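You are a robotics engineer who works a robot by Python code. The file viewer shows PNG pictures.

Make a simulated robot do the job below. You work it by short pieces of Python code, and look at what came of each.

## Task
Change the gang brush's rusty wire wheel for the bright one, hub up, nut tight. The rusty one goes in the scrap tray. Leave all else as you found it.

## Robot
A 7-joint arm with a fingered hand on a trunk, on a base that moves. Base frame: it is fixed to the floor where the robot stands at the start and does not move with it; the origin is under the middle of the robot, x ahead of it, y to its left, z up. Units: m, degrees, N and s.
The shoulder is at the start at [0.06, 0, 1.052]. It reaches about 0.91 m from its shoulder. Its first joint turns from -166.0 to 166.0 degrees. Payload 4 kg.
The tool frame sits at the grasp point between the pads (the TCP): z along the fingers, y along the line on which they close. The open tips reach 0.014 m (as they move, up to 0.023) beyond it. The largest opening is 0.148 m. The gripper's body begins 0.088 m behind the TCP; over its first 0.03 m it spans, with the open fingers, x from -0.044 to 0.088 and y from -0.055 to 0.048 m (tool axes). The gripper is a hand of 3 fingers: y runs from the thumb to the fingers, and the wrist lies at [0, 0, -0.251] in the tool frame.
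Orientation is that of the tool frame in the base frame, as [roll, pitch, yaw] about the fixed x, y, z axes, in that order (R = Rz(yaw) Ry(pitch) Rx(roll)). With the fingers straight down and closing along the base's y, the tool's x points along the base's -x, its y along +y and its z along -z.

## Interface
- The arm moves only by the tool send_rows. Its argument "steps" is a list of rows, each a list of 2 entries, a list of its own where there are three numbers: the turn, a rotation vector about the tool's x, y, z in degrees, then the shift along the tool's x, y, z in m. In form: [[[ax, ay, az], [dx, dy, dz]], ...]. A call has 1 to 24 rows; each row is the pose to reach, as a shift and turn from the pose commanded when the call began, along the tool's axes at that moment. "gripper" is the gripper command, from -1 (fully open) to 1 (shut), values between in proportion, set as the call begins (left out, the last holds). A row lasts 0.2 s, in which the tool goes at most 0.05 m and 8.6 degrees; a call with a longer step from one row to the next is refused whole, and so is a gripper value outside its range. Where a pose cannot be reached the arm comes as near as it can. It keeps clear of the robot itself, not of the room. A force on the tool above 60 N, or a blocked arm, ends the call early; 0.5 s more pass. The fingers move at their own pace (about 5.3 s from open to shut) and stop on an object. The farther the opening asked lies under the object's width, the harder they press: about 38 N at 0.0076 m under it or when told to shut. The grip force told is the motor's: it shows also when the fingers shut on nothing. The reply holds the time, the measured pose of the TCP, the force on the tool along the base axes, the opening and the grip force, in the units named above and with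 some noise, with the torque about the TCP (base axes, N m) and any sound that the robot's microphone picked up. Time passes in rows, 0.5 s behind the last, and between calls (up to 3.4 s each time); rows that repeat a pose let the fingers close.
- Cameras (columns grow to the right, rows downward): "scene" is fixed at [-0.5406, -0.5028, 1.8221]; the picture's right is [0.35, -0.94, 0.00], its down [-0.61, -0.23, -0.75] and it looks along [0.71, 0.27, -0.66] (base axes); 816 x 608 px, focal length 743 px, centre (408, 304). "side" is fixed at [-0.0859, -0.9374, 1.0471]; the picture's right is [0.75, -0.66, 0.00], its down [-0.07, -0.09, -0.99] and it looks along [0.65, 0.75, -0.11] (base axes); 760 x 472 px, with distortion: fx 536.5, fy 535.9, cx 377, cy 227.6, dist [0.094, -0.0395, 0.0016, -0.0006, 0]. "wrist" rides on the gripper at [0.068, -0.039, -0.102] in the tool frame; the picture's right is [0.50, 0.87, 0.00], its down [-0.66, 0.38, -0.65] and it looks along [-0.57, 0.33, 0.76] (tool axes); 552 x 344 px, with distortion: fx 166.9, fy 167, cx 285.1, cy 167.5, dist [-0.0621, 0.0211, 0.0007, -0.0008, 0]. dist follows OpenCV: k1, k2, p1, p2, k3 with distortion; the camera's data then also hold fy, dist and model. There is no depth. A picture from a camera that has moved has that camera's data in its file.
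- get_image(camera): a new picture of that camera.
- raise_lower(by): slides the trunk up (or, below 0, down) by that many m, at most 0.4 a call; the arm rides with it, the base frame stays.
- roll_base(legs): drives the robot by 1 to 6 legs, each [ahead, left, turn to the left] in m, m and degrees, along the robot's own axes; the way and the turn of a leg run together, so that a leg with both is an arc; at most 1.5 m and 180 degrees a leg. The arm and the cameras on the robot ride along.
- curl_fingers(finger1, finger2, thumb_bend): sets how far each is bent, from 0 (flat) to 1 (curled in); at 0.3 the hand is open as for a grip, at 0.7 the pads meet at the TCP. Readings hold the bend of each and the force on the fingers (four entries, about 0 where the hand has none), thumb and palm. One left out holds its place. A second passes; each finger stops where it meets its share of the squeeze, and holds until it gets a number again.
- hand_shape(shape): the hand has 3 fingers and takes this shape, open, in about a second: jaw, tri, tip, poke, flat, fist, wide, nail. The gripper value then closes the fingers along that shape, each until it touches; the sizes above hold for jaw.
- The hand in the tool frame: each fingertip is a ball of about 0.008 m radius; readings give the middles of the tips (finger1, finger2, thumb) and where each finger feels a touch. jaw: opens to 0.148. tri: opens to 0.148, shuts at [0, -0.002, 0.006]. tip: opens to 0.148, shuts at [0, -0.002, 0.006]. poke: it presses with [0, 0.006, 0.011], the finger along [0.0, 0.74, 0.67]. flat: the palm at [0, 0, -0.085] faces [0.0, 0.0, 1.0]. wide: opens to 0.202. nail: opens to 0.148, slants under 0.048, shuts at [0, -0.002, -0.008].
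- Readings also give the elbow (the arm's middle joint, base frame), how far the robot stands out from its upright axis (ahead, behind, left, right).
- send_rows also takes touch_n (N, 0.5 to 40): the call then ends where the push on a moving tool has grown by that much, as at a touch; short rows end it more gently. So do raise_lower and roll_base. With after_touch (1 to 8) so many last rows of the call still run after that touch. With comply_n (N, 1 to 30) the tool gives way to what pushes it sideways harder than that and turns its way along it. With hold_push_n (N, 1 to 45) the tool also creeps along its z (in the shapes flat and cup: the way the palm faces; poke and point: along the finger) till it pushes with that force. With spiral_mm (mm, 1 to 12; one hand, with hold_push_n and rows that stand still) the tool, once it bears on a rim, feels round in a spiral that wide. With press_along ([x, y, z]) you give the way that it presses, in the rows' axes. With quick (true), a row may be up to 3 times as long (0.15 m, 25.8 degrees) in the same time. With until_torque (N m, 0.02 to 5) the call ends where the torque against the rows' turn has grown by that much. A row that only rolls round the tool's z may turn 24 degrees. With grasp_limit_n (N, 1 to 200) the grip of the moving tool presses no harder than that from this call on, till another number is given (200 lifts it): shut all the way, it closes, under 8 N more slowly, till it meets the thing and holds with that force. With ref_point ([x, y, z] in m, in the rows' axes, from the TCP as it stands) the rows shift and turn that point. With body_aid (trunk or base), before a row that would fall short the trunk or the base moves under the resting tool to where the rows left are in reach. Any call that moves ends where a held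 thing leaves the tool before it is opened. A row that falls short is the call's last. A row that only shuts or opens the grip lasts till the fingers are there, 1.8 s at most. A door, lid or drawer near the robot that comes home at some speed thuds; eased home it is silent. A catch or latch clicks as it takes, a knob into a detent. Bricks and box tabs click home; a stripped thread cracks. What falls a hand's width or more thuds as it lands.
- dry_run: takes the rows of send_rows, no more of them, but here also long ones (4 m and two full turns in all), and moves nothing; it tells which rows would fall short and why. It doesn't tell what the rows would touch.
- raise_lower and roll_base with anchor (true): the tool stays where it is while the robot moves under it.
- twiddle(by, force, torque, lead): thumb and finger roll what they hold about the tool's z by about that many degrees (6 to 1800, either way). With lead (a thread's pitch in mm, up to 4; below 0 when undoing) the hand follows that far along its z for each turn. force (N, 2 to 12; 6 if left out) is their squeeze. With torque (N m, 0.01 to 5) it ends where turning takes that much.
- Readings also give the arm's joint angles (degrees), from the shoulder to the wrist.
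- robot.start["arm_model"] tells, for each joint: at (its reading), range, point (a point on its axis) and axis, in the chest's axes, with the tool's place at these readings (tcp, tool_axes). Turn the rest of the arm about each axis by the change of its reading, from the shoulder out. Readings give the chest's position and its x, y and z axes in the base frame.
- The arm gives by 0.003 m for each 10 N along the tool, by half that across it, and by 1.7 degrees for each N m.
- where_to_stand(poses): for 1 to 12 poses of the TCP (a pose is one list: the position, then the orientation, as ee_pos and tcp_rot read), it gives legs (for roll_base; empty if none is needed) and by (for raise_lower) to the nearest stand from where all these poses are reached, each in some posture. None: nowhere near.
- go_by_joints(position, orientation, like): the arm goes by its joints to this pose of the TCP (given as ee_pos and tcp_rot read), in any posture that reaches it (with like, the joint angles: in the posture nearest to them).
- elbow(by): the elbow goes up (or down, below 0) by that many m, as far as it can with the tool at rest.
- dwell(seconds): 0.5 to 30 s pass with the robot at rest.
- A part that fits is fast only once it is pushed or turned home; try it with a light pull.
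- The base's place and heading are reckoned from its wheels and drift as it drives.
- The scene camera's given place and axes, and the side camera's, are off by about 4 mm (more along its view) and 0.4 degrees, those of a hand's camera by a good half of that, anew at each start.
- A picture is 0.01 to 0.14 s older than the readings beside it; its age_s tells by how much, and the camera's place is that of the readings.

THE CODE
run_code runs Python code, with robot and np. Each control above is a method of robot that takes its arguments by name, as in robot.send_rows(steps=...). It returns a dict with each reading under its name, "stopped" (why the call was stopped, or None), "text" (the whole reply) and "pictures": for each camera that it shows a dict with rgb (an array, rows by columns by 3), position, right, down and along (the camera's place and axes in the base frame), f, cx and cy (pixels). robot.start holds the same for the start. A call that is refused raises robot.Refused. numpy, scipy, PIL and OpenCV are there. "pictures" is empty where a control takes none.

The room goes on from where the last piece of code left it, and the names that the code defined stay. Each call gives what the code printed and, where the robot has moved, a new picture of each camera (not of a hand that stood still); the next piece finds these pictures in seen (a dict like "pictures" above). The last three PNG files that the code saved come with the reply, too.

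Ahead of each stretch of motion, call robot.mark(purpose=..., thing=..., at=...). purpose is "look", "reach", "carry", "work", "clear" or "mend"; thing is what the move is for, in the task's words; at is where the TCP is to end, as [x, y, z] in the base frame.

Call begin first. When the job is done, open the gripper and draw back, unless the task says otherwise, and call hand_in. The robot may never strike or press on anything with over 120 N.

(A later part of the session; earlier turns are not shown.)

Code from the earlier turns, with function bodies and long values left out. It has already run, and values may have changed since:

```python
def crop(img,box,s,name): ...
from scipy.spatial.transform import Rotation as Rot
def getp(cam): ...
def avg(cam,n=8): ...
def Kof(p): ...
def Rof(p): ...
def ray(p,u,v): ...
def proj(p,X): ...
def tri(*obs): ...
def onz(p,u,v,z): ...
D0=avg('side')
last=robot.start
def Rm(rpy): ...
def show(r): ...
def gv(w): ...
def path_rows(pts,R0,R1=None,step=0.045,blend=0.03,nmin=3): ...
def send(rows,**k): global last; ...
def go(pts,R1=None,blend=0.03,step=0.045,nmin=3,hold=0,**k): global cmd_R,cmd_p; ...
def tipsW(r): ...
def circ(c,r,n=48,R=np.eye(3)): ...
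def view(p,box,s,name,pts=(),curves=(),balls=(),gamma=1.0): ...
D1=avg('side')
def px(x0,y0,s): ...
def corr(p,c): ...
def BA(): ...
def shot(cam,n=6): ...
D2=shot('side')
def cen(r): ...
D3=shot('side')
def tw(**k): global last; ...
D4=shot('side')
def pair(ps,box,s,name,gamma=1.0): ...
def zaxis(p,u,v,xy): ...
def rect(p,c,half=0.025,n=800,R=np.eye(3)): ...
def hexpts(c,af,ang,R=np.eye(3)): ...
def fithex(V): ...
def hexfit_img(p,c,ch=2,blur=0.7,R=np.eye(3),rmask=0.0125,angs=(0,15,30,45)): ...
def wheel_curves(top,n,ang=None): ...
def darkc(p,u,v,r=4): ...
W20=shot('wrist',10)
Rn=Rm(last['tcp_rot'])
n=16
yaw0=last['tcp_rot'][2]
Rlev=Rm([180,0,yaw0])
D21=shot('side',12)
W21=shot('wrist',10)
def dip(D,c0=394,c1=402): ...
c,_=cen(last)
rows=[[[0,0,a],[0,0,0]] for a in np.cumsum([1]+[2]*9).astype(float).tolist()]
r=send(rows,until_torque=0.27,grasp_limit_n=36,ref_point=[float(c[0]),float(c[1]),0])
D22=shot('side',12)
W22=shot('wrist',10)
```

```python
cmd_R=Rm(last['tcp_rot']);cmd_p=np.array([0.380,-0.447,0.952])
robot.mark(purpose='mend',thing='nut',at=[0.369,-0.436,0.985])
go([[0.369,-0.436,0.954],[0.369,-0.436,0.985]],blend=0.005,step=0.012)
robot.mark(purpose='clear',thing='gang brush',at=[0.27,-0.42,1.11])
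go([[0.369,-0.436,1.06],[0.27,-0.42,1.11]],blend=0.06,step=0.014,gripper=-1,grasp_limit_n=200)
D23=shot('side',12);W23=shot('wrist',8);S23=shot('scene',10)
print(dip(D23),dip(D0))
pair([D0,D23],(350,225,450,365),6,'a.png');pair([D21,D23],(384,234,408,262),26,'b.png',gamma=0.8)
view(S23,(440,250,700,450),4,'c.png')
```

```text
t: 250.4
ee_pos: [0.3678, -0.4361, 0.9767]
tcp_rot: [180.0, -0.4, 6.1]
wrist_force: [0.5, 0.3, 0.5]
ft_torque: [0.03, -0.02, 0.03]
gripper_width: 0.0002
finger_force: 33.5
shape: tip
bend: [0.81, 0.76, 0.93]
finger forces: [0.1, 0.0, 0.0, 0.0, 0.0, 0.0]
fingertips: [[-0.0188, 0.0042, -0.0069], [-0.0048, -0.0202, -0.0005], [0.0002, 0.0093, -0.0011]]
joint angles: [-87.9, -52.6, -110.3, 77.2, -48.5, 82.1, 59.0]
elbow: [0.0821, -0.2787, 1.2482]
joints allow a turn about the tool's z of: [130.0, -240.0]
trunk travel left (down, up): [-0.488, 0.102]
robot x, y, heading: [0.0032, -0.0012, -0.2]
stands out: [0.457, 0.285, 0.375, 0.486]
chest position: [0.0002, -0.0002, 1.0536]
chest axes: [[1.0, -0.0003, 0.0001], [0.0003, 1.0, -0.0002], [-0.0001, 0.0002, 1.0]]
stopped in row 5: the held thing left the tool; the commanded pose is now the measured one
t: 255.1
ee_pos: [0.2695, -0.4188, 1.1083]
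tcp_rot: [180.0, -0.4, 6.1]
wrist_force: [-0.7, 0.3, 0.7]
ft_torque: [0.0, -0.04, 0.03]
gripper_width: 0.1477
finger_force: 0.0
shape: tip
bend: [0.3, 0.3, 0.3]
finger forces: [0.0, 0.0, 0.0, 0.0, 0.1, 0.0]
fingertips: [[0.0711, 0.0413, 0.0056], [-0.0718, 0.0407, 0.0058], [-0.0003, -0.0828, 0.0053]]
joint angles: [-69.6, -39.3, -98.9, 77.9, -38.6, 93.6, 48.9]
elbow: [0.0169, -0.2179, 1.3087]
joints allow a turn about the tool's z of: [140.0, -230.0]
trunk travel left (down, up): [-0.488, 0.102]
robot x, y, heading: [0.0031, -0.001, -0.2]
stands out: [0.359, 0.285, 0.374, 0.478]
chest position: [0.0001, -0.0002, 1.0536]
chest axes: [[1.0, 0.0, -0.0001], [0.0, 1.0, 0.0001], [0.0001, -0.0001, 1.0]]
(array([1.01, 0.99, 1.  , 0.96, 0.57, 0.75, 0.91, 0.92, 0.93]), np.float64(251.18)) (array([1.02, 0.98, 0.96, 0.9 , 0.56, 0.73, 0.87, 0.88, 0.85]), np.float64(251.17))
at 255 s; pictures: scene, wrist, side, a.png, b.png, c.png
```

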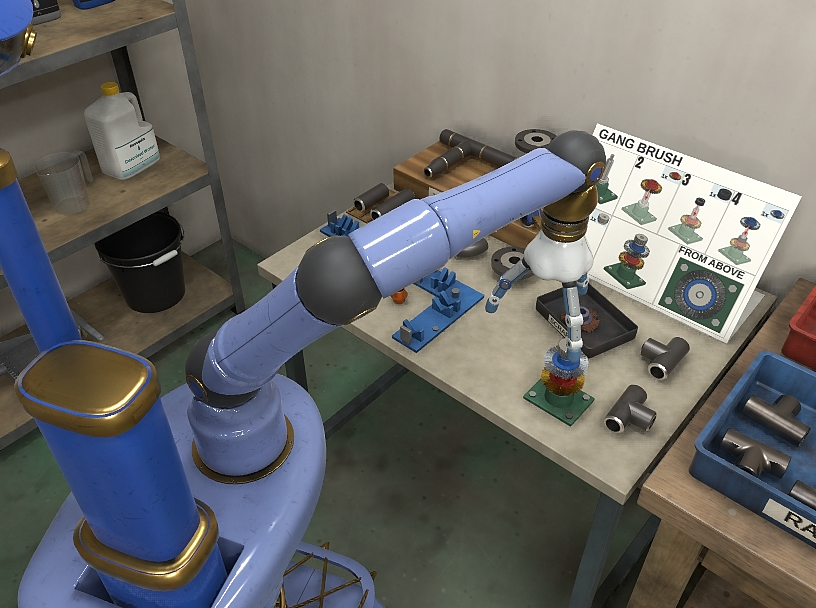

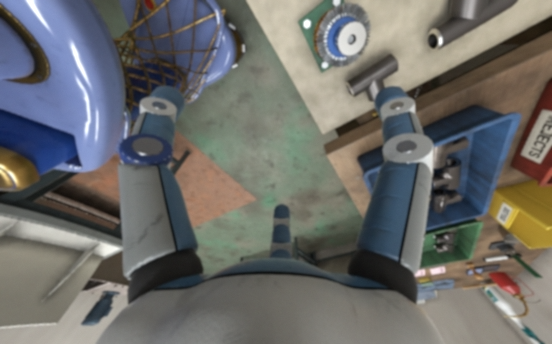

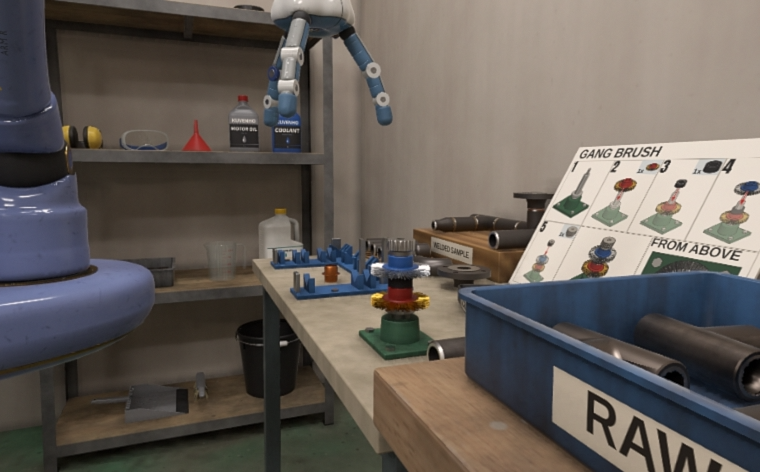

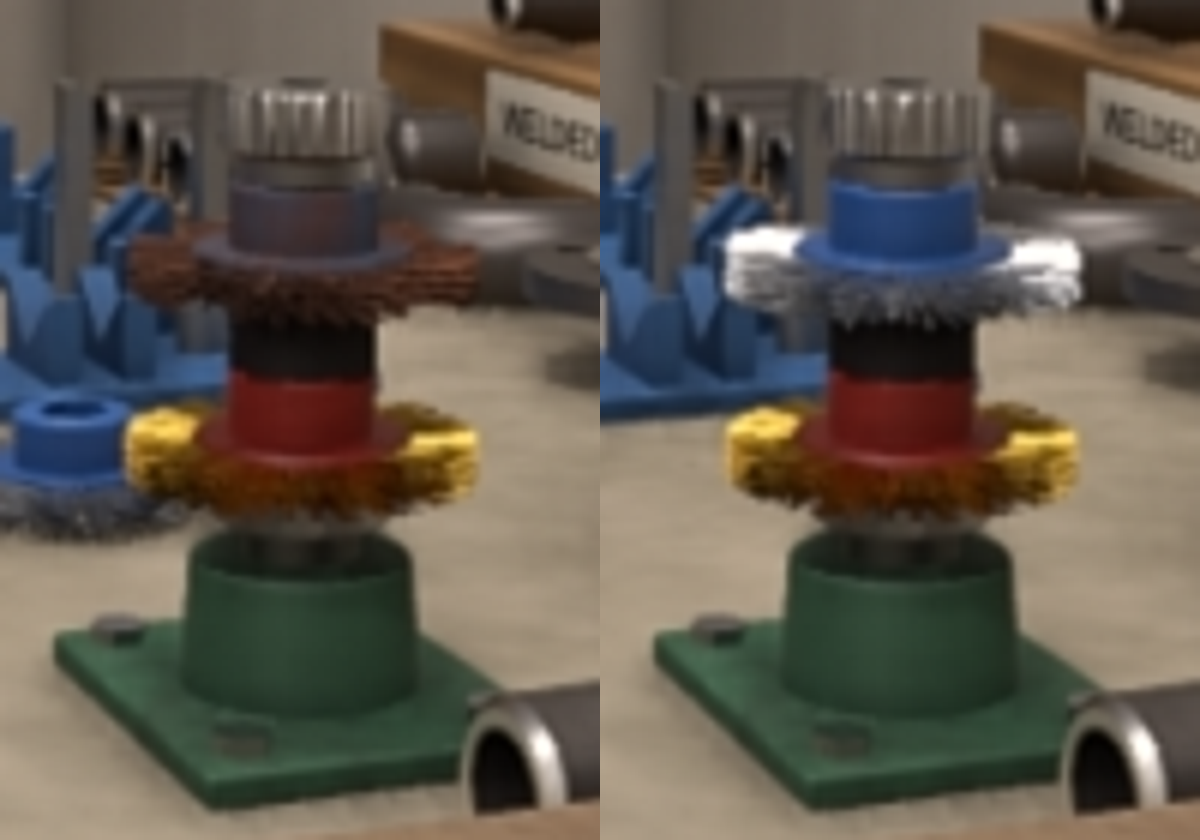

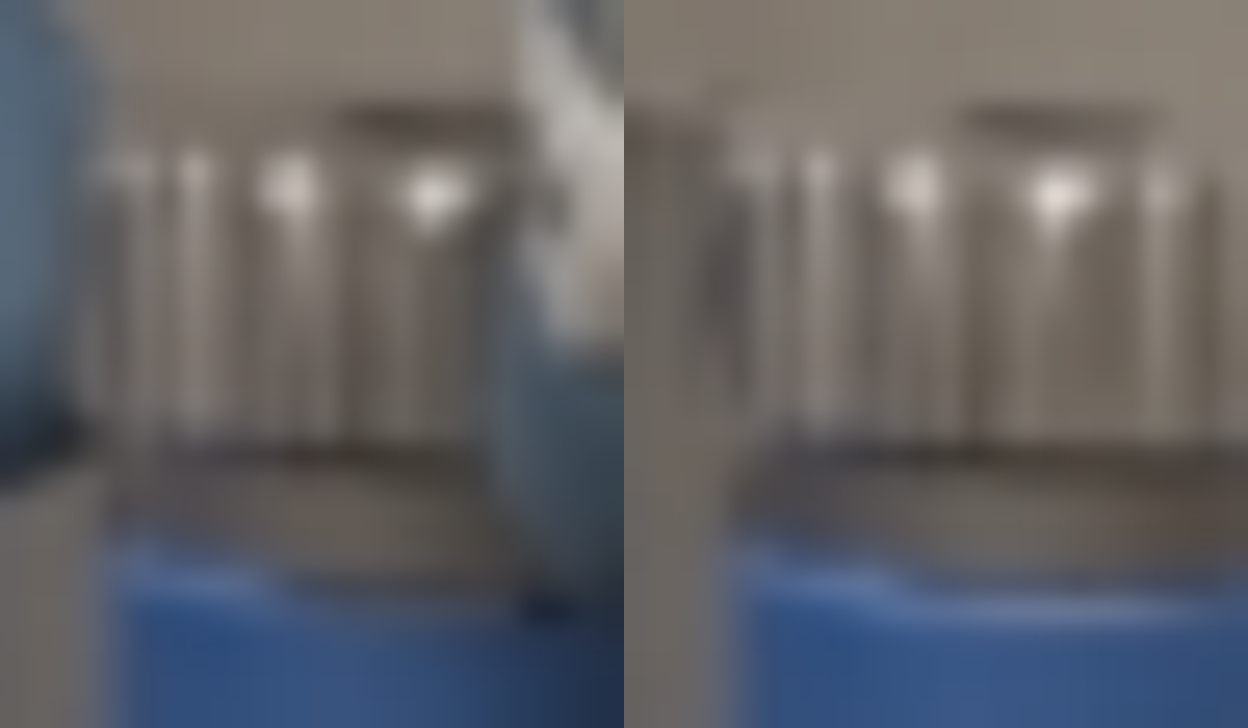

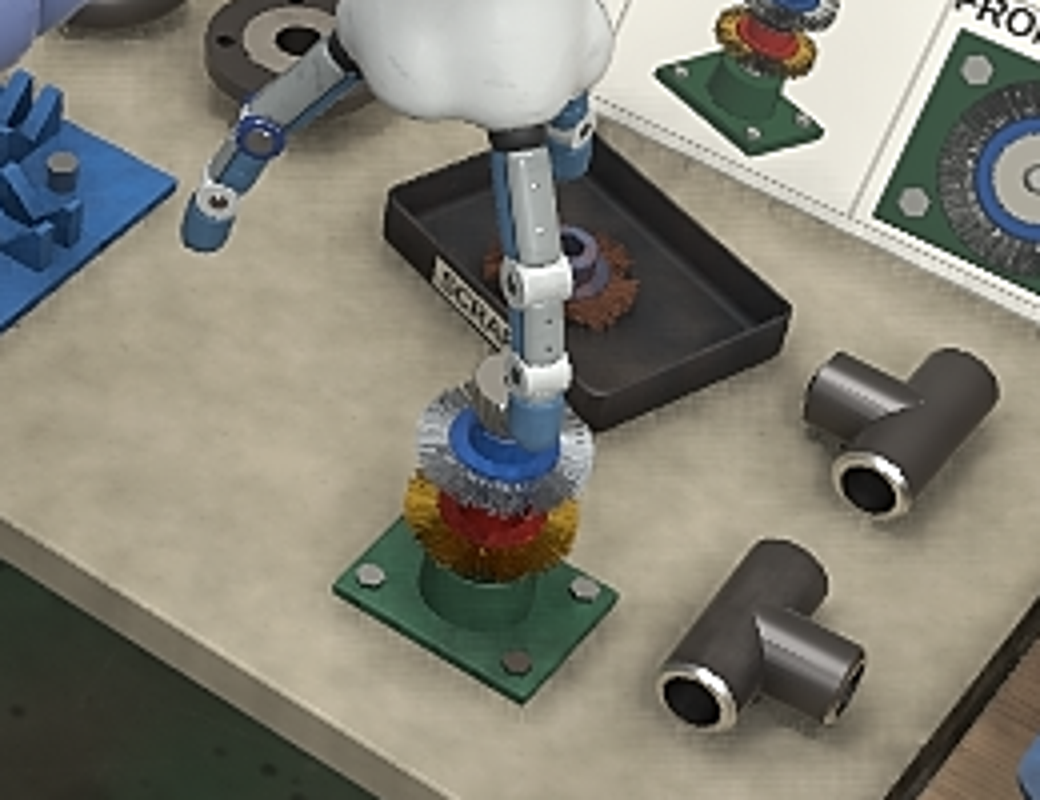

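Request:
hand_in()

```text
Handed in.
```

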